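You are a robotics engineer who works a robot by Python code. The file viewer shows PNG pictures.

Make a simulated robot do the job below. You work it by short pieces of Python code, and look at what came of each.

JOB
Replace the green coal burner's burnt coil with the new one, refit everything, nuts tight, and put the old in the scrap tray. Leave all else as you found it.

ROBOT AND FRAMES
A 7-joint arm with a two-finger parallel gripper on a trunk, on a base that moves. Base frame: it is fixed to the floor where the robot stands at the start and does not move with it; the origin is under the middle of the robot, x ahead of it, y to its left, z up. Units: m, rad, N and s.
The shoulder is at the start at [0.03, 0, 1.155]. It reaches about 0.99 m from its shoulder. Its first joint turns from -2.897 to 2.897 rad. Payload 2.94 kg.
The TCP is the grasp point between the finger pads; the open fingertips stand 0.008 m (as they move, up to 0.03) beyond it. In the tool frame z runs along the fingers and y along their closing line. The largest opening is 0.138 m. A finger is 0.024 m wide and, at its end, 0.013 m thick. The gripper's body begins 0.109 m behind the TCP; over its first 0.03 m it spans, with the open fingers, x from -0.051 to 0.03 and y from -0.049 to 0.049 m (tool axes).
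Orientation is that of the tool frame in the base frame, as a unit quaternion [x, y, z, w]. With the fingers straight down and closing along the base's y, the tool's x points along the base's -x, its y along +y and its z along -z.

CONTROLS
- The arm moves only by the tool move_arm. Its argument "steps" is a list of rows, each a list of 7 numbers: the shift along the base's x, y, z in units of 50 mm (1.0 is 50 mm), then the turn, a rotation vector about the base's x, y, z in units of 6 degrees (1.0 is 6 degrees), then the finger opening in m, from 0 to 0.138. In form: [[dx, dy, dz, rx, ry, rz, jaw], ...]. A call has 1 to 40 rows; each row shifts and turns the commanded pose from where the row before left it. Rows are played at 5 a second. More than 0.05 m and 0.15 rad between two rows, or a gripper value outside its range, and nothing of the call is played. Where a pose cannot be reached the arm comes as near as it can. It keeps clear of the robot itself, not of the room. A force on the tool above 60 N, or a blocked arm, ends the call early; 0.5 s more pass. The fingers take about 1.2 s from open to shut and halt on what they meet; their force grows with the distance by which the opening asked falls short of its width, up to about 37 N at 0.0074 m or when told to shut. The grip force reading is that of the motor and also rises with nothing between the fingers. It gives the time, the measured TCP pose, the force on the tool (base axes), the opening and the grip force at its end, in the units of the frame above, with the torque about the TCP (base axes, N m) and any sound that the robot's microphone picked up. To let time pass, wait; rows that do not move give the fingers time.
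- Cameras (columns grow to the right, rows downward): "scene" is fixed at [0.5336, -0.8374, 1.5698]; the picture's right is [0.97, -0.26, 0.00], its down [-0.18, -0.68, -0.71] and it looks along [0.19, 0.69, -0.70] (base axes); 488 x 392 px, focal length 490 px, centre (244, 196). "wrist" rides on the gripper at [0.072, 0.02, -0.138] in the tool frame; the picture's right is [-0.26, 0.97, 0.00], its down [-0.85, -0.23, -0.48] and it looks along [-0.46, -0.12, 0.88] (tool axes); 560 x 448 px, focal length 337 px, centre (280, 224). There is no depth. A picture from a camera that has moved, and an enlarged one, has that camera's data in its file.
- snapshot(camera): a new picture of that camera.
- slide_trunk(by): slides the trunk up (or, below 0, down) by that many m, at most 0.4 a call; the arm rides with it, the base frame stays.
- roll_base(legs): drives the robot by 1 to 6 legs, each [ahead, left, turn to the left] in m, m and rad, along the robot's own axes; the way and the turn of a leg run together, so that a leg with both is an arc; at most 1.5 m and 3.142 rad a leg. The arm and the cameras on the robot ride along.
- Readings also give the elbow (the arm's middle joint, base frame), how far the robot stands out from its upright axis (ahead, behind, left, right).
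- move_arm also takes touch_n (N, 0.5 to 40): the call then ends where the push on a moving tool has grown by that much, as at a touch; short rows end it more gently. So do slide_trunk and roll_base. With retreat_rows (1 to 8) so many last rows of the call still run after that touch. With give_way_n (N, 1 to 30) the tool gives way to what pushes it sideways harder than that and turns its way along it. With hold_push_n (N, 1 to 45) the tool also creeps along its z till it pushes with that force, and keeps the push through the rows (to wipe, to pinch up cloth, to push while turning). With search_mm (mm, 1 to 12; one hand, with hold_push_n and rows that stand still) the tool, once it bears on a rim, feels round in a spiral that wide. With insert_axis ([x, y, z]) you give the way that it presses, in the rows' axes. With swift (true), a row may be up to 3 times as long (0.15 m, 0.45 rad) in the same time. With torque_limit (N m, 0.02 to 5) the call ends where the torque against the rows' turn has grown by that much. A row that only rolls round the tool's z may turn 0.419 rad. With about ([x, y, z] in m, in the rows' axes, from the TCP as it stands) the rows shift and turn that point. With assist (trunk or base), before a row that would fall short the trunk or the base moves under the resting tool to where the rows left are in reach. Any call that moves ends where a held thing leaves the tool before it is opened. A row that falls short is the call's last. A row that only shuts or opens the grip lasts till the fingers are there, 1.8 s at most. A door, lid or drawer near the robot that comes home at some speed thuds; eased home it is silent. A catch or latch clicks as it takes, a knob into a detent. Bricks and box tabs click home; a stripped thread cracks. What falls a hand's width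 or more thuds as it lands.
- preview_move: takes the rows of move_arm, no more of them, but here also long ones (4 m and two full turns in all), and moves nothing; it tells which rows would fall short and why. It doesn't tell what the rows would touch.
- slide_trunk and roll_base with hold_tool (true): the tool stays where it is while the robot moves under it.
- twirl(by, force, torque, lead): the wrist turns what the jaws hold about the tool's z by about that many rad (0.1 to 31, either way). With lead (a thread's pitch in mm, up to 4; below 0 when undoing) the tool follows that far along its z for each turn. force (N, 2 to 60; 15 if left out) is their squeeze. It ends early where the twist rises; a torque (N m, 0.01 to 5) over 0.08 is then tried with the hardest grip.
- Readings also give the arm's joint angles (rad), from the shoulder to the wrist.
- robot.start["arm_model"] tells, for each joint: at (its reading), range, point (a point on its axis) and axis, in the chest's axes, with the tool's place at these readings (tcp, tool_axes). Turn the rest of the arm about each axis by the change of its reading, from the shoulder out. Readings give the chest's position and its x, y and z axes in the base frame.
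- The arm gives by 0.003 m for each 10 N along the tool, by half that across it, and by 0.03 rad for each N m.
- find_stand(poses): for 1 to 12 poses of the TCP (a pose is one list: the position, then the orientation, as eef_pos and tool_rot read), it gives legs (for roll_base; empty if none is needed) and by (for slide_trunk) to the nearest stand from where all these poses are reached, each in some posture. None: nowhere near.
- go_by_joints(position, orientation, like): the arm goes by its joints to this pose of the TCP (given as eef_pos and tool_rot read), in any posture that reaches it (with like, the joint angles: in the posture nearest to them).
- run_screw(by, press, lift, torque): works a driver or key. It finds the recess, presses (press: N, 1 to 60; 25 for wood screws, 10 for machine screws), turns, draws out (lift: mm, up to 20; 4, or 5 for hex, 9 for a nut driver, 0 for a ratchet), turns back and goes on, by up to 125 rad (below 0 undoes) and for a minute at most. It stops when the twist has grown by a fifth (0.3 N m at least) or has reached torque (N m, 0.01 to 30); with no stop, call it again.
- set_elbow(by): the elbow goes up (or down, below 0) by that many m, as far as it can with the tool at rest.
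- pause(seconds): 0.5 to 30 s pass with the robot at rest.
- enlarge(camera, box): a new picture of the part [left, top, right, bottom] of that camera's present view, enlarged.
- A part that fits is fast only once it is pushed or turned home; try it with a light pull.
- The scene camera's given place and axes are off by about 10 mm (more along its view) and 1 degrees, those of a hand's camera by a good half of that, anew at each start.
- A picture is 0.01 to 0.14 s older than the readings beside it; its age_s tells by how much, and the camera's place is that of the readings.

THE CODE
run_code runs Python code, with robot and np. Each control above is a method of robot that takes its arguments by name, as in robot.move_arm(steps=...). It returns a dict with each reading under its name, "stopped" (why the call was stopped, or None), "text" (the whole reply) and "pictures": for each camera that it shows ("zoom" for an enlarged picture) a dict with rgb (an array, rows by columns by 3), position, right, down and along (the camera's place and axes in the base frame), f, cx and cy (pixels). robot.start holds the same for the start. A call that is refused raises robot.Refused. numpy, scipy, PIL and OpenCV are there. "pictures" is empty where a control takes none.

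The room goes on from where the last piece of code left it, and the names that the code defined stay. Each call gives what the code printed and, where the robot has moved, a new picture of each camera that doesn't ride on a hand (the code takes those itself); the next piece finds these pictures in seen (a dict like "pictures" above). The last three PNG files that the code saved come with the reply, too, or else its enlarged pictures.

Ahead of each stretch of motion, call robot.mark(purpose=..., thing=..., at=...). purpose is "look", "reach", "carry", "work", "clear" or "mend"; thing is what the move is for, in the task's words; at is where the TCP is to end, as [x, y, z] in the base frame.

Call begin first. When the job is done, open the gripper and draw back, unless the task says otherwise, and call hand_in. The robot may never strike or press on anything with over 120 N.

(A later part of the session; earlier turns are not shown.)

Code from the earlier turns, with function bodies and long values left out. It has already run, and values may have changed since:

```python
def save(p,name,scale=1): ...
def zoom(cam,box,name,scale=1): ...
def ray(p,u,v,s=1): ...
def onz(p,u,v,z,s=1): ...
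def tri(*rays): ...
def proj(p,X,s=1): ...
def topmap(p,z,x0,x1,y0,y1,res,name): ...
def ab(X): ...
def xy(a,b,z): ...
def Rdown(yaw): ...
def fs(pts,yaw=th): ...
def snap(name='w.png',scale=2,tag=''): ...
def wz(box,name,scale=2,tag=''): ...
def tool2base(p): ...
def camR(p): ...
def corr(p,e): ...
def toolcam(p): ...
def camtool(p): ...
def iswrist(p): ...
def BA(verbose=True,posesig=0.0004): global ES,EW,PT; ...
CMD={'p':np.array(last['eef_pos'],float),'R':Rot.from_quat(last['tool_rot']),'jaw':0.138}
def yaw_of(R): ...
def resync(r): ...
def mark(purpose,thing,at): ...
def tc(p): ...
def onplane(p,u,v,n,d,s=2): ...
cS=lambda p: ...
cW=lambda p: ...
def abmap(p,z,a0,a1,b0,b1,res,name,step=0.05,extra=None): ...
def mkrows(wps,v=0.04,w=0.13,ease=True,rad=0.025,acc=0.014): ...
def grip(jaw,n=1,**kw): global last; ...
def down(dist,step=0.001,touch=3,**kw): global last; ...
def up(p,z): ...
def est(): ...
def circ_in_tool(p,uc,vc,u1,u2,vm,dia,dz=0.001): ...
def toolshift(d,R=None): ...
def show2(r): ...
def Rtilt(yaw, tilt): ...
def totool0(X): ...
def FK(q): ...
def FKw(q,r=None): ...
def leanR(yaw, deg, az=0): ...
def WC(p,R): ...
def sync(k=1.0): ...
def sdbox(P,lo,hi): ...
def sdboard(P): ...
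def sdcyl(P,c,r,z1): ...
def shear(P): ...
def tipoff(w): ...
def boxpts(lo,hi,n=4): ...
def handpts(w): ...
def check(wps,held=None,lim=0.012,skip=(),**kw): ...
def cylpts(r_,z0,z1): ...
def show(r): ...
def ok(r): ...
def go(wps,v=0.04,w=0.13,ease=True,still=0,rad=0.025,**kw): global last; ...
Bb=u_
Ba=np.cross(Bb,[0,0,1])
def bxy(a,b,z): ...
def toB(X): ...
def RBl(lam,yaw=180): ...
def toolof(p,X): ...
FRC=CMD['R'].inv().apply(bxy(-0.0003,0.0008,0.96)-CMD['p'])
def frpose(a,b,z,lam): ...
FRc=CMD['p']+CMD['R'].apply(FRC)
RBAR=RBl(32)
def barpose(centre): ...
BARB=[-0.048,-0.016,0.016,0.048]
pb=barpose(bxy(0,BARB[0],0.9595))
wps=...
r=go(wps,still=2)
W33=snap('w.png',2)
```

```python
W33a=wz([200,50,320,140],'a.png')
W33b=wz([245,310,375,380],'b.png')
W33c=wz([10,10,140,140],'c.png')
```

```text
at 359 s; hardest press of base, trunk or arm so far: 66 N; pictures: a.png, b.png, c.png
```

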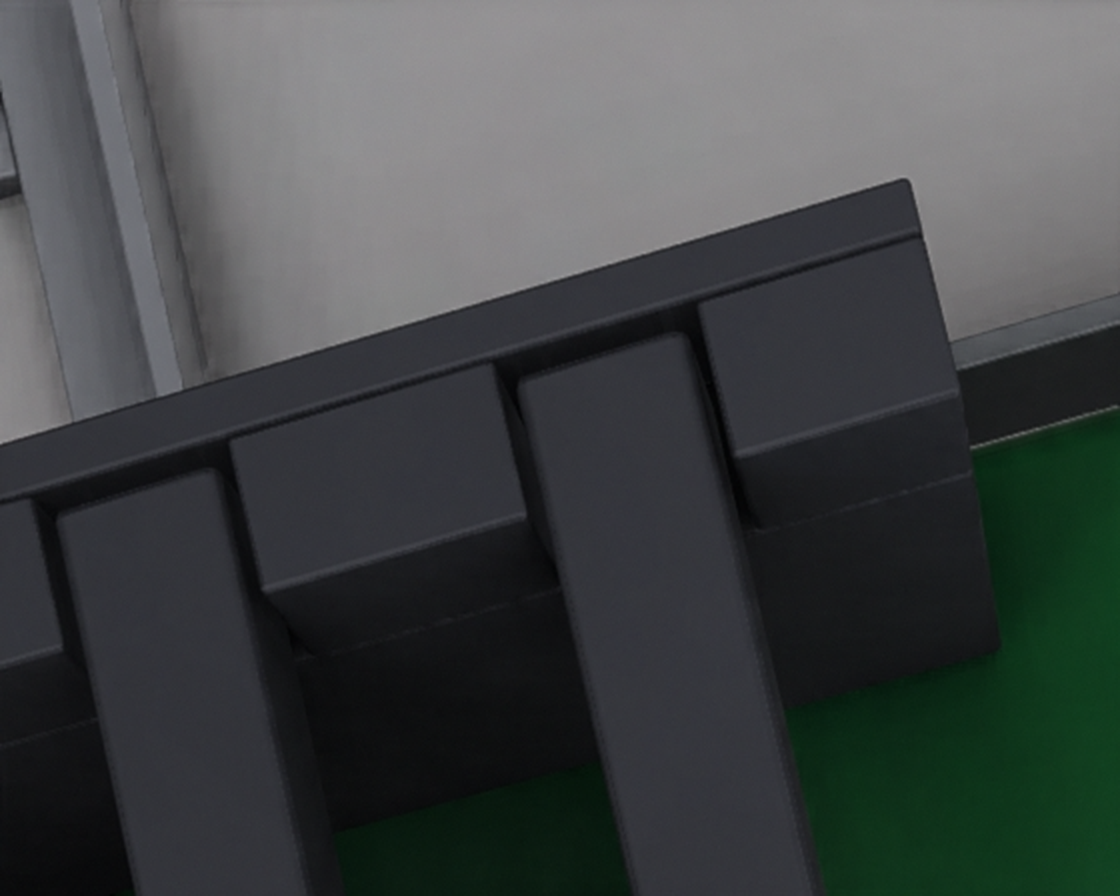

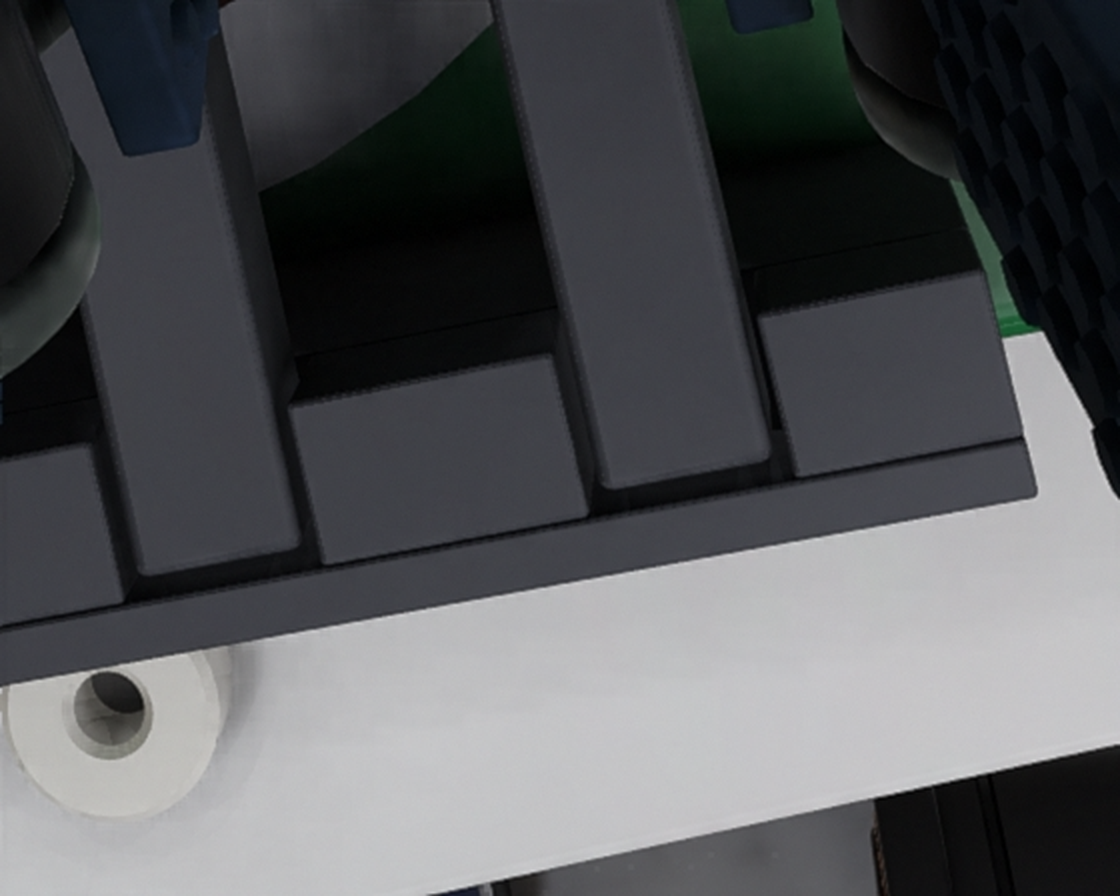

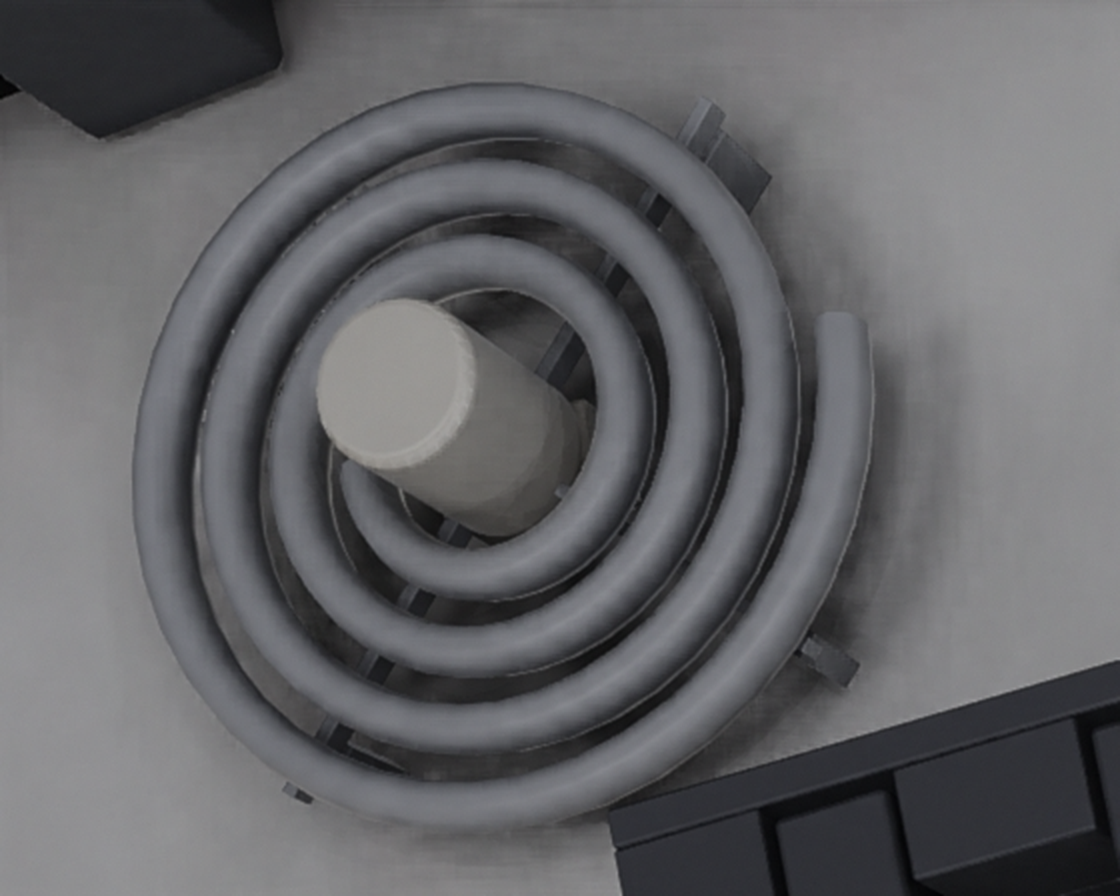

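```python
ZW=0.9602
f=lambda p,uv,z=ZW: np.round(toB(onz(cW(p),*uv,z,2))[:2]*1000,1)
print('back wall corner',f(W33a,(909,178)),'inner',f(W33a,(957,393)),'pocket1',f(W33a,(497,362)),f(W33a,(698,303)),f(W33a,(526,516)),f(W33a,(735,457)))
print('bar1 back',f(W33a,(518,380),0.9595),f(W33a,(686,331),0.9595),'bar2 back',f(W33a,(57,516),0.9595),f(W33a,(218,466),0.9595))
print('front wall corner',f(W33b,(1037,496)),'inner',f(W33b,(983,271)),'pocket1',f(W33b,(589,517)),f(W33b,(797,478)),f(W33b,(552,356)),f(W33b,(759,317)))
print('bar1 front',f(W33b,(602,490),0.9595),f(W33b,(771,459),0.9595),'bar2 front',f(W33b,(138,576),0.9595),f(W33b,(301,545),0.9595))
print('left corners',f(W33c,(609,813)),f(W33,(273,783)))
print('studs',f(W33,(759,372),0.9832),f(W33,(92,533),0.9832))
print('rest parts',ab(onz(cW(W33),880,489,0.869,2)),ab(onz(cW(W33),932,612,0.877,2)),ab(onz(cW(W33b),110,715,0.869,2)))
print('tool',toB(camtool(W33)[0]))
```

```text
back wall corner [ 84.8 -69.2] inner [ 70.2 -69.1] pocket1 [ 80.6 -40.7] [ 80.7 -54.3] [ 70.1 -40.4] [ 70.1 -54.4]
bar1 back [ 79.4 -41.7] [ 79.5 -53.1] bar2 back [79.1 -9.7] [ 79.4 -21. ]
front wall corner [-84.9 -69.9] inner [-70.3 -69.8] pocket1 [-81.2 -41.1] [-81.1 -55.1] [-70.5 -41.1] [-70.5 -55. ]
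bar1 front [-79.8 -42.3] [-79.8 -53.6] bar2 front [-80.  -10.2] [-79.9 -21.6]
left corners [83.9 70.3] [-84.9  69.8]
studs [  0.5 -94.5] [-0.3 95.5]
rest parts [ 0.6121 -0.383   0.869 ] [ 0.5626 -0.3863  0.877 ] [ 0.5402 -0.2109  0.869 ]
tool [-0.0081 -0.0474  0.9968]
at 359 s; hardest press of base, trunk or arm so far: 66 N; pictures: none, as the robot has not moved
```

```python
sync()
tg=barpose(bxy(0,-0.0477,0.9595))
r=go([(tg,None,None)],v=0.005,touch_n=5,still=1)
print(toB(est()[0]),toB(tg))
if ok(r):
    r=grip(0.0,2)
    W34=snap('w.png',2); print(toB(est()[0]))
    Sx=zoom('scene',[195,85,285,160],'b.png',2)
```

```text
t 359.8 ab [ 0.6491 -0.2837  0.9826] err(mm) [ 0.1 -2.3  1.1] yaw -181.9 roterr [ 0.002 -0.001 -0.004] WC [ 0.505 -0.279  1.213] elb [ 0.298 -0.256  1.497] 
   F [-0.5 -0.7 -0.1] T [-0.02 -0.    0.  ] w 0.0194 gf 0.2 q [0.913, 0.276, 0.607, 2.396, -1.056, -0.03, -2.421]
[-0.0091 -0.05    0.9833] [-0.0089 -0.0477  0.9815]
t 360.8 ab [ 0.649 -0.281  0.982] err(mm) [-0.   0.4  0.5] yaw -181.9 roterr [ 0.002 -0.001 -0.004] WC [ 0.505 -0.277  1.212] elb [ 0.302 -0.255  1.5  ] 
   F [ 0.9  1.2 -0.2] T [ 0.06 -0.01  0.02] w 0.0121 gf 37.3 q [0.894, 0.274, 0.588, 2.398, -1.051, -0.037, -2.424]
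   > mean force: [0.38, 0.97, -0.16]
[-0.0091 -0.0487  0.9818]
at 361 s; hardest press of base, trunk or arm so far: 66 N; pictures: scene, w.png, b.png
```

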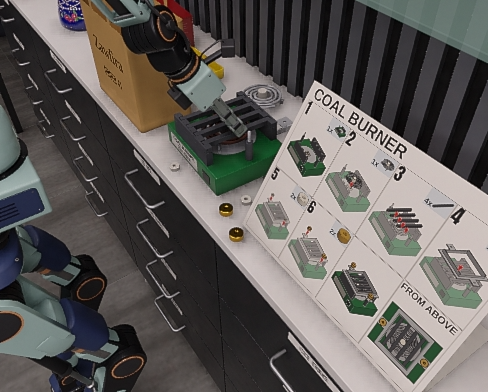

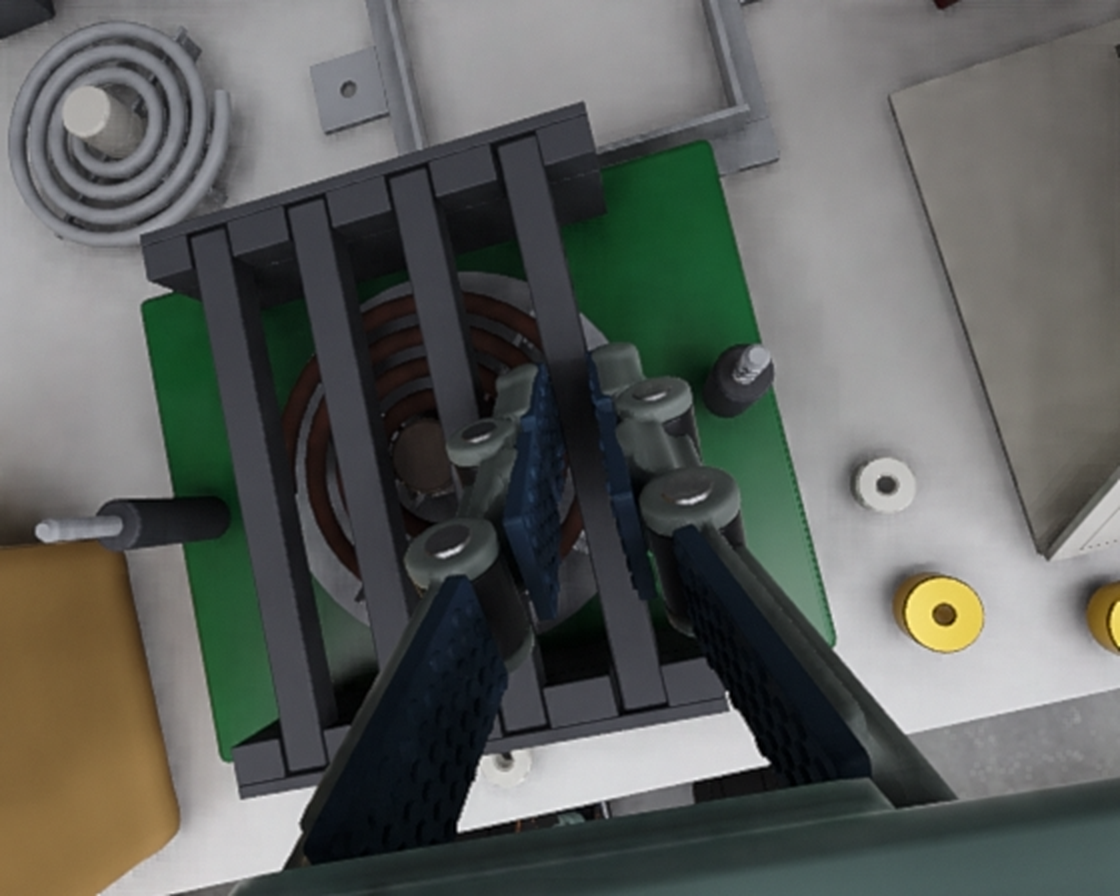

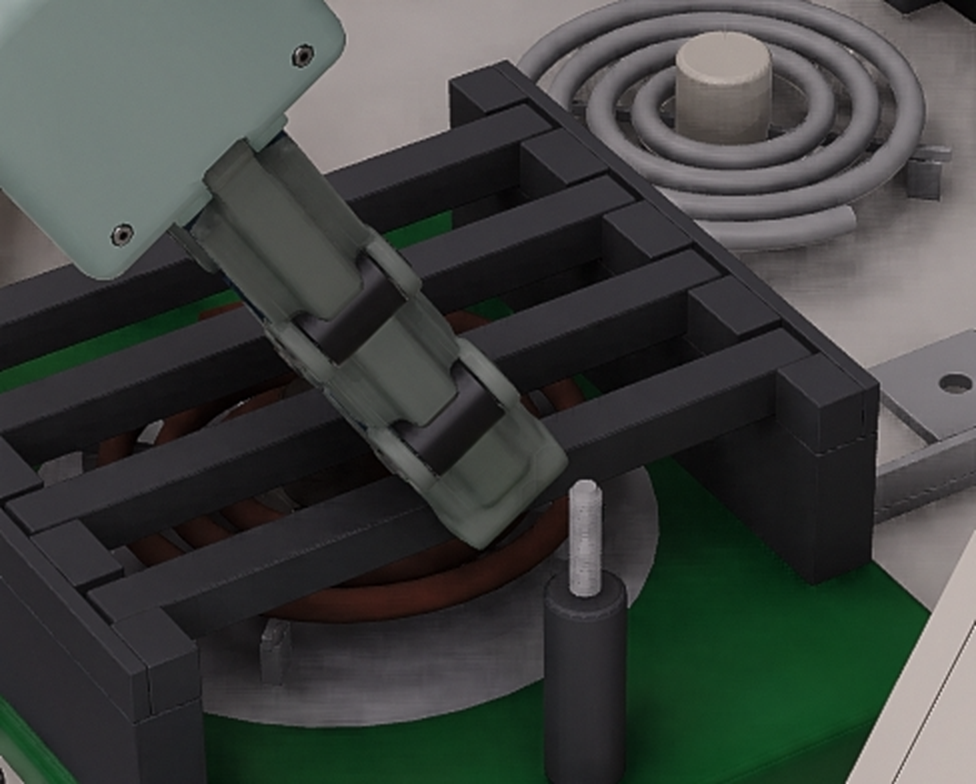

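```python
BARREF={0:W34}
def barpts():
    P=[barpose(np.zeros(3))]
    return np.array([RBAR.inv().apply(a*Ba+b*Bb+np.array([0,0,z])-P[0]) for a in np.linspace(-0.08,0.08,17) for b in (-0.006,0.006) for z in (0,-0.012)])
BARP=barpts(); CMD['w']=0.012
def restc(i,z): return up(FRc,z)+0.002*Ba+BARB[i]*Bb
def bar_out(i):
    c=bxy(0,BARB[i],0.9595); p0=CMD['p'].copy()
    mid=restc(i,1.0)-0.075*Ba
    return [(p0+[0,0,0.014],None,None,0.007),(p0+[0,0,0.047],None,None,0.015),(barpose(mid),None,None,0.03),(barpose(restc(i,0.986)),None,None,0.022),(barpose(restc(i,0.896)),None,None,0.02)]
wps=bar_out(0)
_=check(wps,BARP,lim=0.025,rad=0.012)
```

```text
17 rows; {'finger-studA': (20, 0), 'knuckle-studA': (17, 0), 'WC-shelf': (21, 11), 'held-base': (5, 15), 'held-fwall': (-6, 0), 'held-bwall': (-6, 0), 'held-studA': (3, 7), 'held-wall': (15, 12)} | every row is in reach
at 361 s; hardest press of base, trunk or arm so far: 66 N; pictures: scene
```

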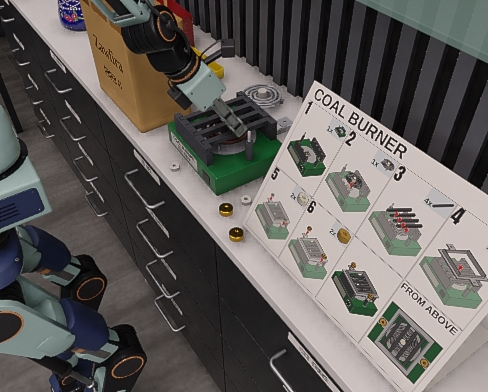

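```python
def restc(i,z): return up(FRc,z)+0.003*Ba+BARB[i]*Bb
def bar_out(i):
    p0=CMD['p'].copy()
    mid=restc(i,1.008)-0.075*Ba
    return [(p0+[0,0,0.014],None,None,0.007),(p0+[0,0,0.05],None,None,0.015),(barpose(mid),None,None,0.03),(barpose(restc(i,0.986)),None,None,0.02),(barpose(restc(i,0.897)),None,None,0.018)]
wps=bar_out(0)
mark('carry','first bar',barpose(restc(0,0.891)))
r=go(wps,rad=0.012,still=1)
W35=snap('w.png',2); print(ab(est()[0]),ab(CMD['p']))
```

```text
t 364.9 ab [ 0.8275 -0.3519  0.9186] err(mm) [-0.8  0.5 -0.4] yaw -181.9 roterr [ 0.002 -0.001 -0.004] WC [ 0.683 -0.347  1.149] elb [ 0.406 -0.391  1.36 ] 
   F [-0.3  0.1 -1.6] T [-0.03  0.   -0.03] w 0.0121 gf 36.8 q [0.911, 0.908, 0.778, 1.74, -1.26, 0.34, -2.492]
[ 0.8282 -0.3517  0.9187] [ 0.8283 -0.3524  0.919 ]
at 365 s; hardest press of base, trunk or arm so far: 66 N; pictures: scene, w.png
```

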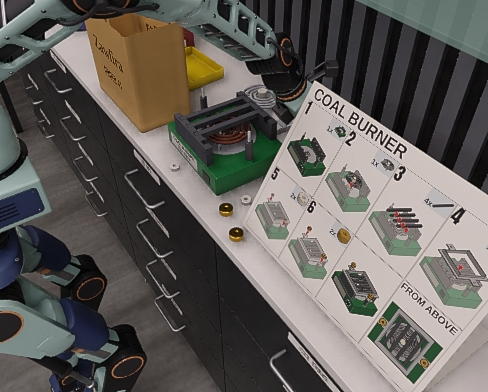

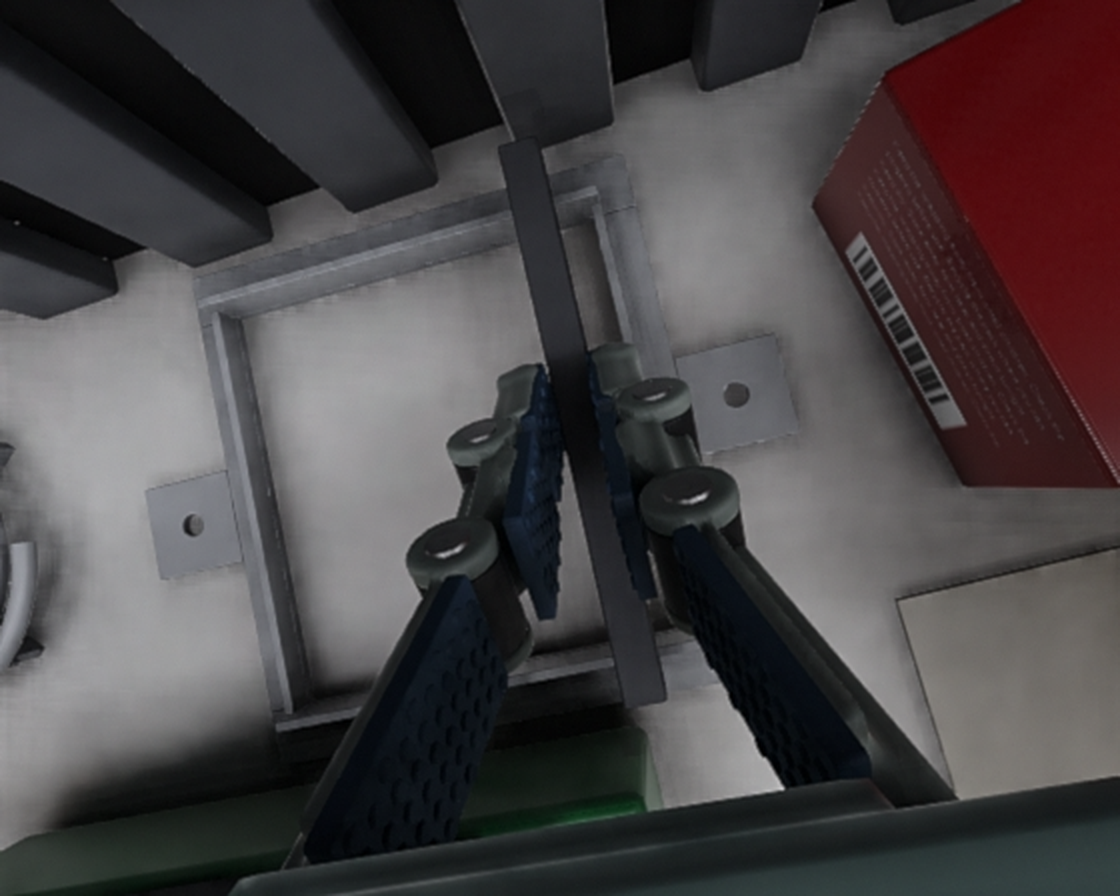

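```python
r=down(0.012,0.001,3.5); sync(); print(ab(CMD['p']),ab(barpose(restc(0,0.891))))
BARREST={0:CMD['p'].copy()}
mark('clear','first bar',up(CMD['p'],0.98))
r=grip(0.020)
BARRESTPIC={0:snap('a.png',2)}
def to_bar(i):
    pb=barpose(bxy(0,BARB[i],0.9595)); p0=CMD['p'].copy()
    return [(p0+[0,0,0.02],None,0.02,0.01),(up(p0,0.985)-0.015*Ba,None,0.02,0.03),(pb+0.09*Ba+[0,0,0.045],None,0.02,0.035),(pb+[0,0,0.04],None,0.02,0.03),(pb+[0,0,0.016],RBAR,0.02,0.015)]
wps=to_bar(1)
_=check(wps,lim=0.025)
mark('reach','second bar',barpose(bxy(0,BARB[1],0.9595)))
r=go(wps,still=2)
W36=snap('w.png',2); print(toB(est()[0]),toB(CMD['p']))
```

```text
t 367.0 ab [ 0.8268 -0.3535  0.9139] err(mm) [-1.4 -1.1  6.9] yaw -181.9 roterr [-0.    -0.001 -0.005] WC [ 0.683 -0.349  1.144] elb [ 0.409 -0.388  1.358] 
   F [-0.6 -0.2  0. ] T [-0.01 -0.1  -0.01] w 0.0121 gf 36.7 q [0.906, 0.908, 0.763, 1.744, -1.272, 0.326, -2.48]
   > stopped in row 8: the force on the tool changed by as much as was asked; the commanded pose now lies on the row's line, as far along as the tool got
[ 0.8268 -0.3536  0.9142] [ 0.8283 -0.3524  0.913 ]
t 367.6 ab [ 0.8269 -0.3534  0.9139] err(mm) [ 0.   0.3 -0.3] yaw -181.9 roterr [-0.    -0.001 -0.005] WC [ 0.683 -0.348  1.144] elb [ 0.411 -0.391  1.363] 
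   F [-1.   0.6  0.3] T [-0.02  0.01  0.01] w 0.02 gf 0.2 q [0.906, 0.908, 0.761, 1.744, -1.272, 0.326, -2.478]
   > mean force: [0.39, 0.07, 0.22]
13 rows; {} | every row is in reach
t 370.7 ab [ 0.6512 -0.2513  0.9983] err(mm) [ 1.2 -1.6  0.8] yaw -181.8 roterr [ 0.004 -0.003 -0.002] WC [ 0.506 -0.247  1.228] elb [ 0.286 -0.242  1.503] 
   F [ 0.1 -0.1  0.6] T [ 0.03 -0.    0.02] w 0.02 gf 0.0 q [0.965, 0.23, 0.766, 2.41, -1.166, 0.037, -2.218]
   > mean force: [0.26, -0.21, -0.87]
[-0.0077 -0.0178  0.9986] [-0.0089 -0.016   0.9975]
at 371 s; hardest press of base, trunk or arm so far: 66 N; pictures: scene, a.png, w.png
```

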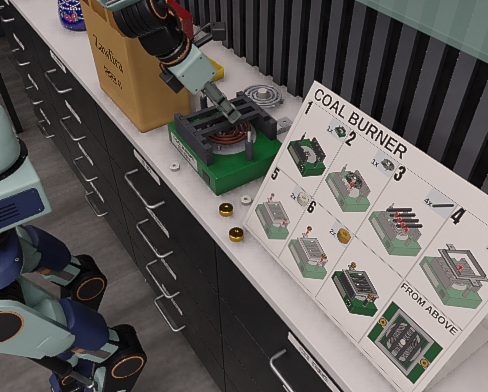

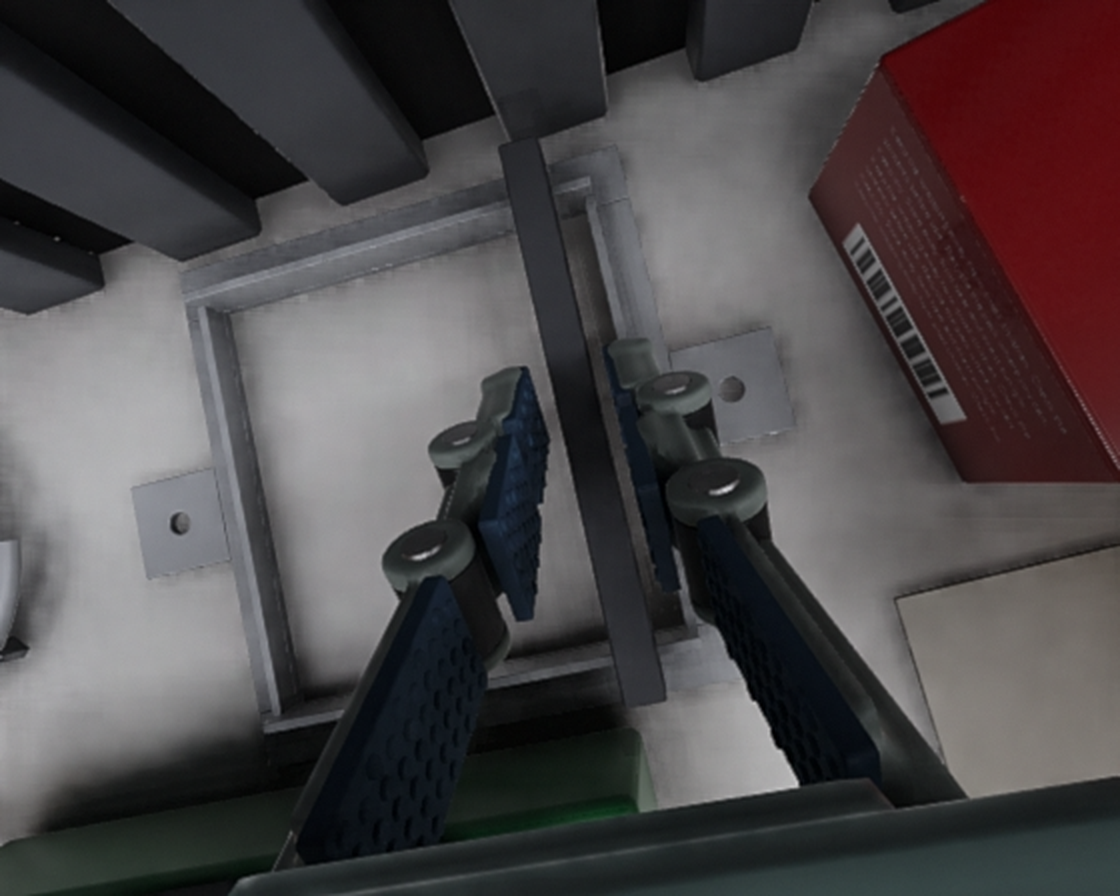

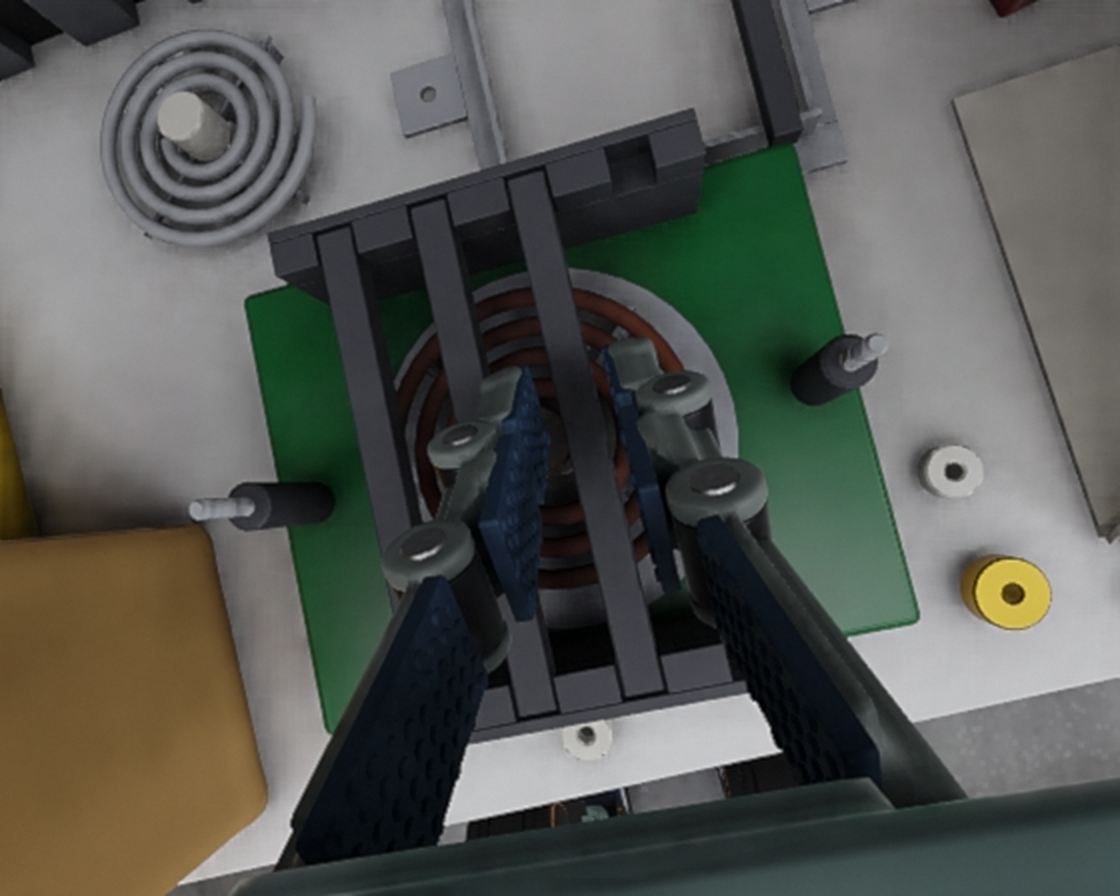

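```python
def pick_bar(i):
    sync(0.8)
    tg=barpose(bxy(0,BARB[i],0.9595))
    r=go([(up(tg,CMD['p'][2]-0.004),None,0.019,0.004),(tg,None,None,0.005)],touch_n=5,still=1)
    print(toB(est()[0]),toB(tg))
    if not ok(r): return False
    r=grip(0.0,2)
    BARREF[i]=snap('a.png',2); print(toB(est()[0]))
    return abs(r['width']-0.012)<0.002
good=pick_bar(1); print(good)
```

```text
t 372.0 ab [ 0.6502 -0.2482  0.9815] err(mm) [ 0.3  1.5 -0. ] yaw -181.9 roterr [ 0.001  0.001 -0.004] WC [ 0.506 -0.244  1.212] elb [ 0.312 -0.206  1.506] 
   F [ 0.7  0.5 -0.1] T [ 0.    0.01 -0.01] w 0.0193 gf 0.2 q [0.386, 0.222, 0.152, 2.424, -1.066, -0.098, -2.276]
[-0.0088 -0.015   0.9809] [-0.0089 -0.016   0.9815]
t 373.0 ab [ 0.6502 -0.2485  0.9815] err(mm) [ 0.2  1.2 -0. ] yaw -181.8 roterr [ 0.001  0.003 -0.002] WC [ 0.507 -0.244  1.213] elb [ 0.312 -0.201  1.505] 
   F [-1.1  0.1  0. ] T [ 0.01 -0.01 -0.02] w 0.0121 gf 36.9 q [0.384, 0.222, 0.15, 2.424, -1.065, -0.098, -2.278]
   > mean force: [-0.07, 0.06, -0.24]
[-0.0088 -0.0153  0.9809]
True
at 373 s; hardest press of base, trunk or arm so far: 66 N; pictures: scene, a.png
```

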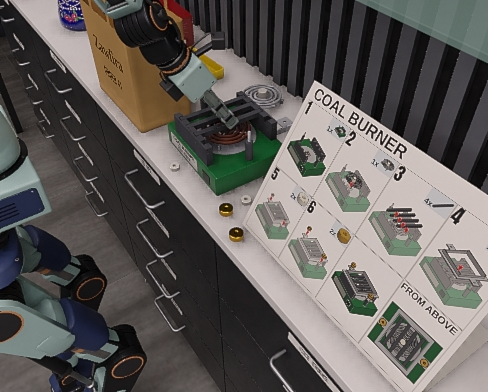

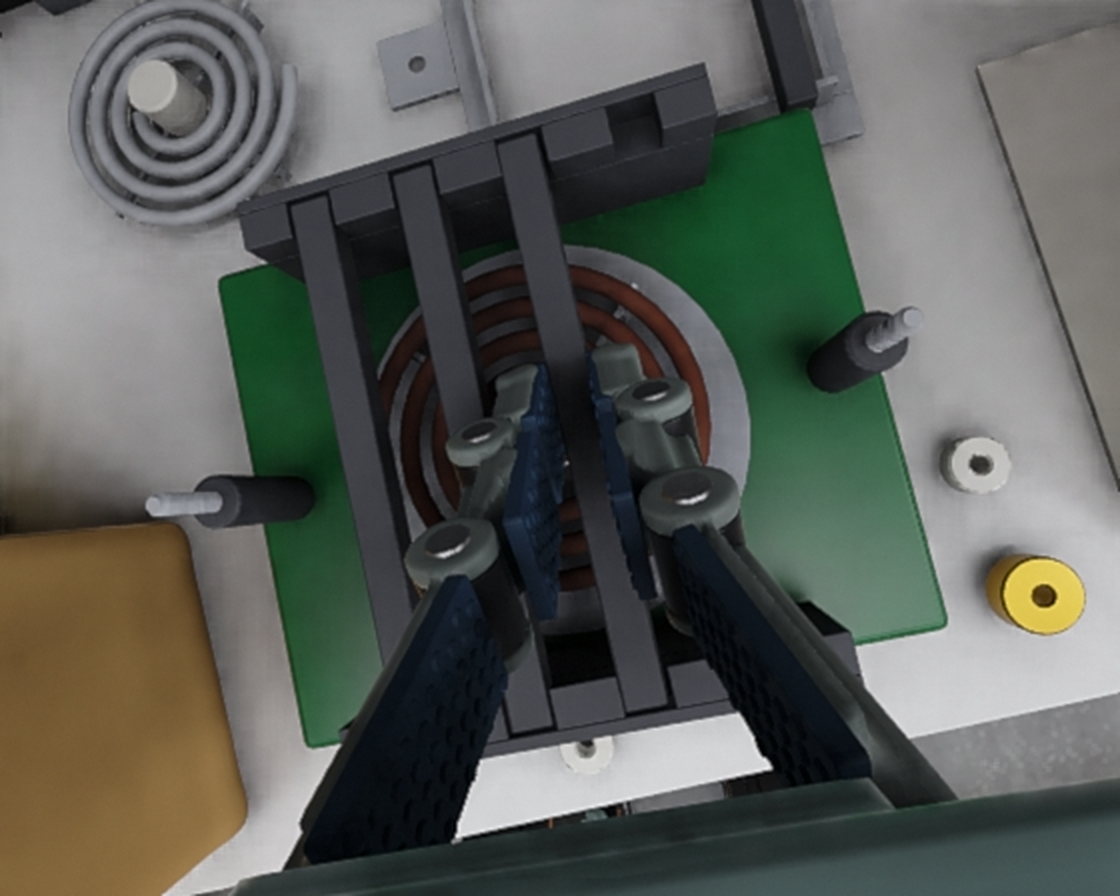

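```python
NAMES=['first bar','second bar','third bar','fourth bar']
def lay_bar(i):
    wps=bar_out(i)
    rows=check(wps,BARP,lim=0.012,rad=0.012)
    if 'every row' not in robot.preview_move(steps=rows)['text']: return False
    mark('carry',NAMES[i],barpose(restc(i,0.891)))
    r=go(wps,rad=0.012,still=1)
    if not ok(r): return False
    sync(0.6)
    r=down(0.012,0.001,3.5); sync(); print(ab(CMD['p']),ab(barpose(restc(i,0.892))))
    if abs(CMD['p'][2]-0.914)>0.0025: return False
    BARREST[i]=CMD['p'].copy()
    mark('clear',NAMES[i],up(CMD['p'],0.98))
    r=grip(0.020)
    BARRESTPIC[i]=snap('a.png',2)
    return True
def hover_bar(i):
    wps=to_bar(i); rows=check(wps,lim=0.012)
    if 'every row' not in robot.preview_move(steps=rows)['text']: return False
    mark('reach',NAMES[i],barpose(bxy(0,BARB[i],0.9595)))
    r=go(wps,still=2); snap('w.png',2); print(toB(est()[0]),toB(CMD['p'])); return ok(r)
if lay_bar(1): print(hover_bar(2))
```

```text
18 rows; {'held-base': (7, 16), 'held-fwall': (-5, 0), 'held-bwall': (-5, 0)} | every row is in reach
t 377.4 ab [ 0.8276 -0.3199  0.9202] err(mm) [-1.6  0.5  1.2] yaw -181.8 roterr [ 0.001  0.001 -0.002] WC [ 0.684 -0.316  1.151] elb [ 0.451 -0.254  1.412] 
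   F [ 0.2 -0.5 -1.2] T [0.01 0.07 0.02] w 0.0121 gf 36.8 q [0.339, 0.707, 0.061, 1.789, -2.347, -0.152, -1.038]
t 379.9 ab [ 0.8283 -0.3205  0.9124] err(mm) [ 0.6 -0.4  4.1] yaw -181.8 roterr [ 0.001  0.001 -0.002] WC [ 0.684 -0.316  1.143] elb [ 0.457 -0.258  1.405] 
   F [-0.9  0.2  1. ] T [-0.02  0.02  0.01] w 0.0121 gf 37.0 q [0.349, 0.726, 0.077, 1.782, -2.342, -0.134, -1.051]
   > stopped in row 10: the force on the tool changed by as much as was asked; the commanded pose now lies on the row's line, as far along as the tool got
[ 0.8283 -0.3201  0.9126] [ 0.8292 -0.3204  0.914 ]
t 380.6 ab [ 0.8283 -0.3205  0.9124] err(mm) [ 0.  -0.4 -0.2] yaw -181.8 roterr [ 0.001  0.001 -0.002] WC [ 0.684 -0.316  1.143] elb [ 0.457 -0.258  1.405] 
   F [ 0.2 -0.2  0. ] T [-0.01 -0.03  0.02] w 0.0199 gf 0.2 q [0.349, 0.726, 0.079, 1.784, -2.342, -0.134, -1.051]
   > mean force: [0.05, -0.06, 0.08]
13 rows; {} | every row is in reach
t 383.8 ab [ 0.651  -0.2171  0.997 ] err(mm) [ 0.   0.6 -0.5] yaw -181.8 roterr [ 0.001  0.001 -0.002] WC [ 0.507 -0.213  1.228] elb [ 0.295 -0.206  1.505] 
   F [ 0.2 -0.2 -0.3] T [ 0.    0.01 -0.02] w 0.0199 gf 0.1 q [0.592, 0.183, 0.478, 2.431, -1.997, 0.023, -1.272]
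   > mean force: [0.09, -0.15, -0.24]
[-0.0092  0.0169  0.9965] [-0.0089  0.016   0.9975]
True
at 384 s; hardest press of base, trunk or arm so far: 66 N; pictures: scene, a.png, w.png
```

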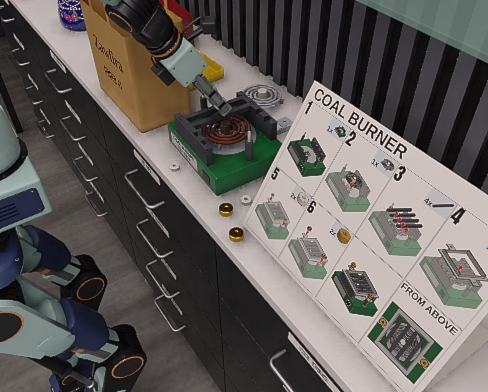

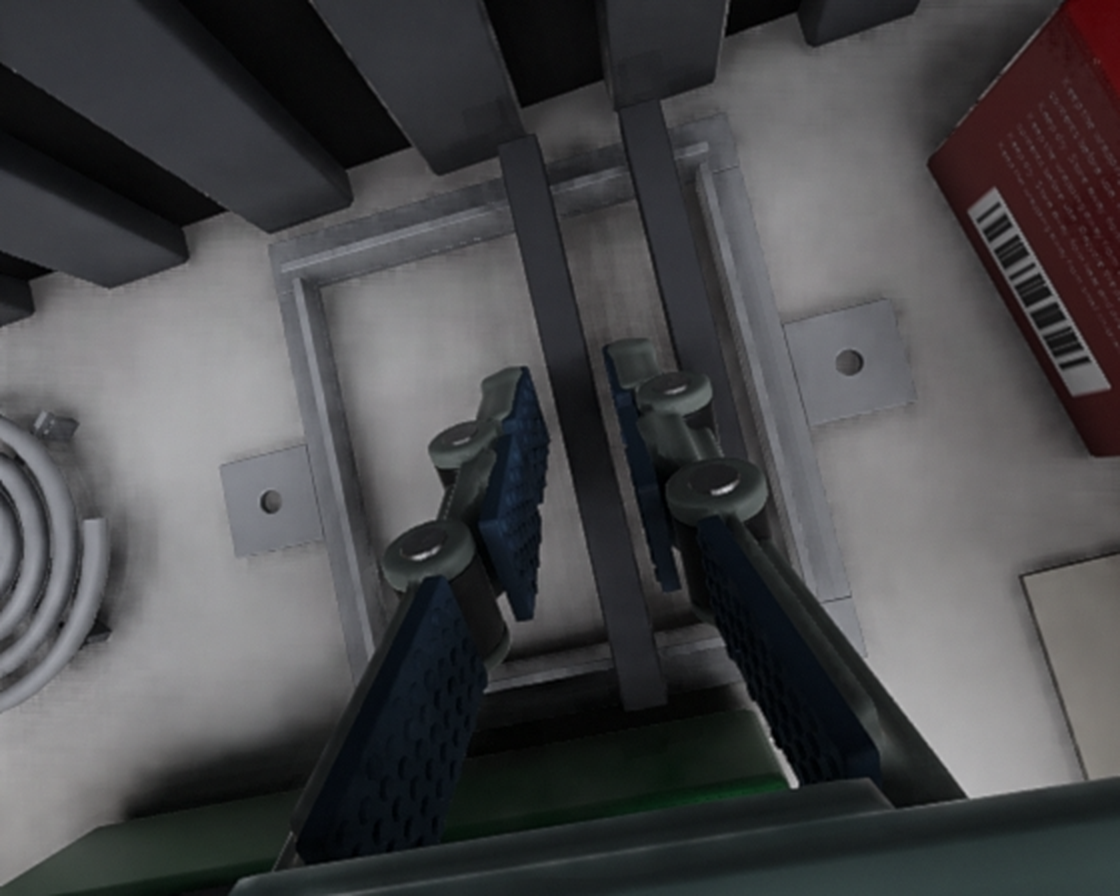

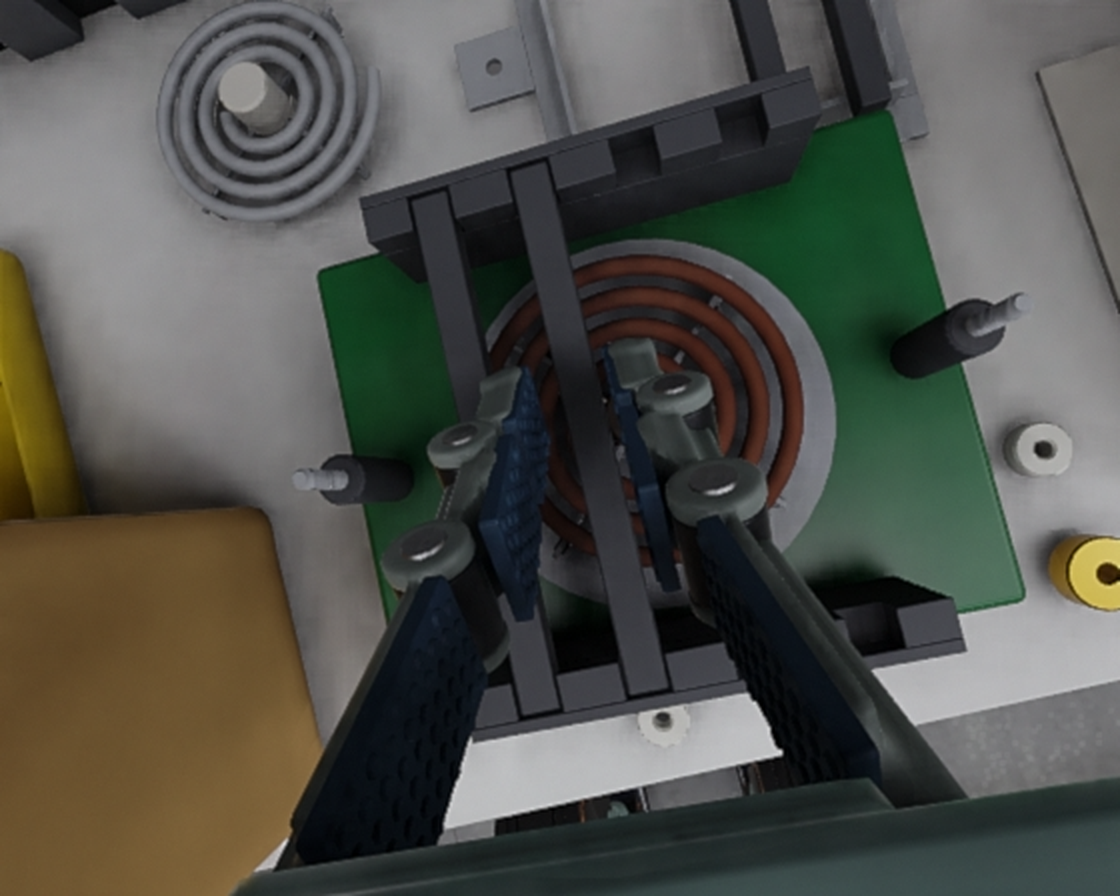

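```python
if pick_bar(2) and lay_bar(2): print(hover_bar(3))
```

```text
t 385.3 ab [ 0.6497 -0.2171  0.9814] err(mm) [-1.2  0.6 -0.1] yaw -181.6 roterr [-0.003  0.    -0.001] WC [ 0.506 -0.212  1.212] elb [ 0.304 -0.238  1.498] 
   F [-0.2 -0.8 -0.2] T [0.   0.01 0.01] w 0.0193 gf 0.0 q [0.796, 0.264, 0.703, 2.442, -2.136, 0.117, -1.169]
[-0.0099  0.0171  0.9812] [-0.0089  0.016   0.9815]
t 386.3 ab [ 0.6498 -0.2172  0.9814] err(mm) [-1.1  0.5 -0.1] yaw -181.7 roterr [-0.003  0.    -0.003] WC [ 0.506 -0.212  1.212] elb [ 0.304 -0.238  1.498] 
   F [-0.4  0.1 -0.9] T [0.01 0.04 0.01] w 0.0122 gf 37.1 q [0.798, 0.264, 0.705, 2.442, -2.136, 0.117, -1.168]
   > mean force: [0.22, -0.14, 0.09]
[-0.0098  0.017   0.9812]
18 rows; {'held-base': (8, 16), 'held-fwall': (-6, 0), 'held-bwall': (-6, 0), 'held-wall': (11, 13)} | every row is in reach
t 390.7 ab [ 0.831  -0.2896  0.9196] err(mm) [ 0.9 -1.2  0.6] yaw -181.8 roterr [-0.001  0.001 -0.003] WC [ 0.687 -0.285  1.15 ] elb [ 0.458 -0.226  1.411] 
   F [-0.2  0.1 -2. ] T [-0.01  0.04 -0.01] w 0.0122 gf 36.3 q [0.215, 0.7, -0.017, 1.805, -2.206, -0.147, -1.101]
t 392.8 ab [ 0.8306 -0.288   0.9136] err(mm) [0.4 1.  6.2] yaw -181.6 roterr [-0.001 -0.001 -0.001] WC [ 0.686 -0.283  1.144] elb [ 0.461 -0.23   1.41 ] 
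   F [ 0.1 -0.8 -0.1] T [ 0.01  0.08 -0.04] w 0.0122 gf 36.9 q [0.239, 0.714, 0.014, 1.806, -2.199, -0.126, -1.121]
   > stopped in row 8: the force on the tool changed by as much as was asked; the commanded pose now lies on the row's line, as far along as the tool got
[ 0.8299 -0.2885  0.9131] [ 0.8301 -0.2884  0.914 ]
t 393.4 ab [ 0.8306 -0.288   0.9135] err(mm) [0.7 0.6 0.4] yaw -181.6 roterr [-0.001 -0.001 -0.001] WC [ 0.686 -0.283  1.144] elb [ 0.461 -0.23   1.41 ] 
   F [-0.1  0.3 -0.1] T [-0.01  0.03  0.01] w 0.0199 gf 0.1 q [0.239, 0.714, 0.014, 1.806, -2.199, -0.126, -1.121]
   > mean force: [-0.19, 0.39, -0.04]
13 rows; {} | every row is in reach
t 396.6 ab [ 0.6516 -0.1865  0.9964] err(mm) [-0.2 -0.8 -1.1] yaw -181.6 roterr [-0.001 -0.002 -0.001] WC [ 0.507 -0.182  1.227] elb [ 0.295 -0.18   1.51 ] 
   F [ 0.6 -0.7 -0.1] T [ 0.01  0.01 -0.01] w 0.0199 gf 0.0 q [0.178, 0.159, 0.148, 2.438, -2.19, 0.019, -0.972]
   > mean force: [0.3, 0.1, 0.03]
[-0.0096  0.0474  0.997 ] [-0.0089  0.048   0.9975]
True
at 397 s; hardest press of base, trunk or arm so far: 66 N; pictures: scene, a.png, w.png
```

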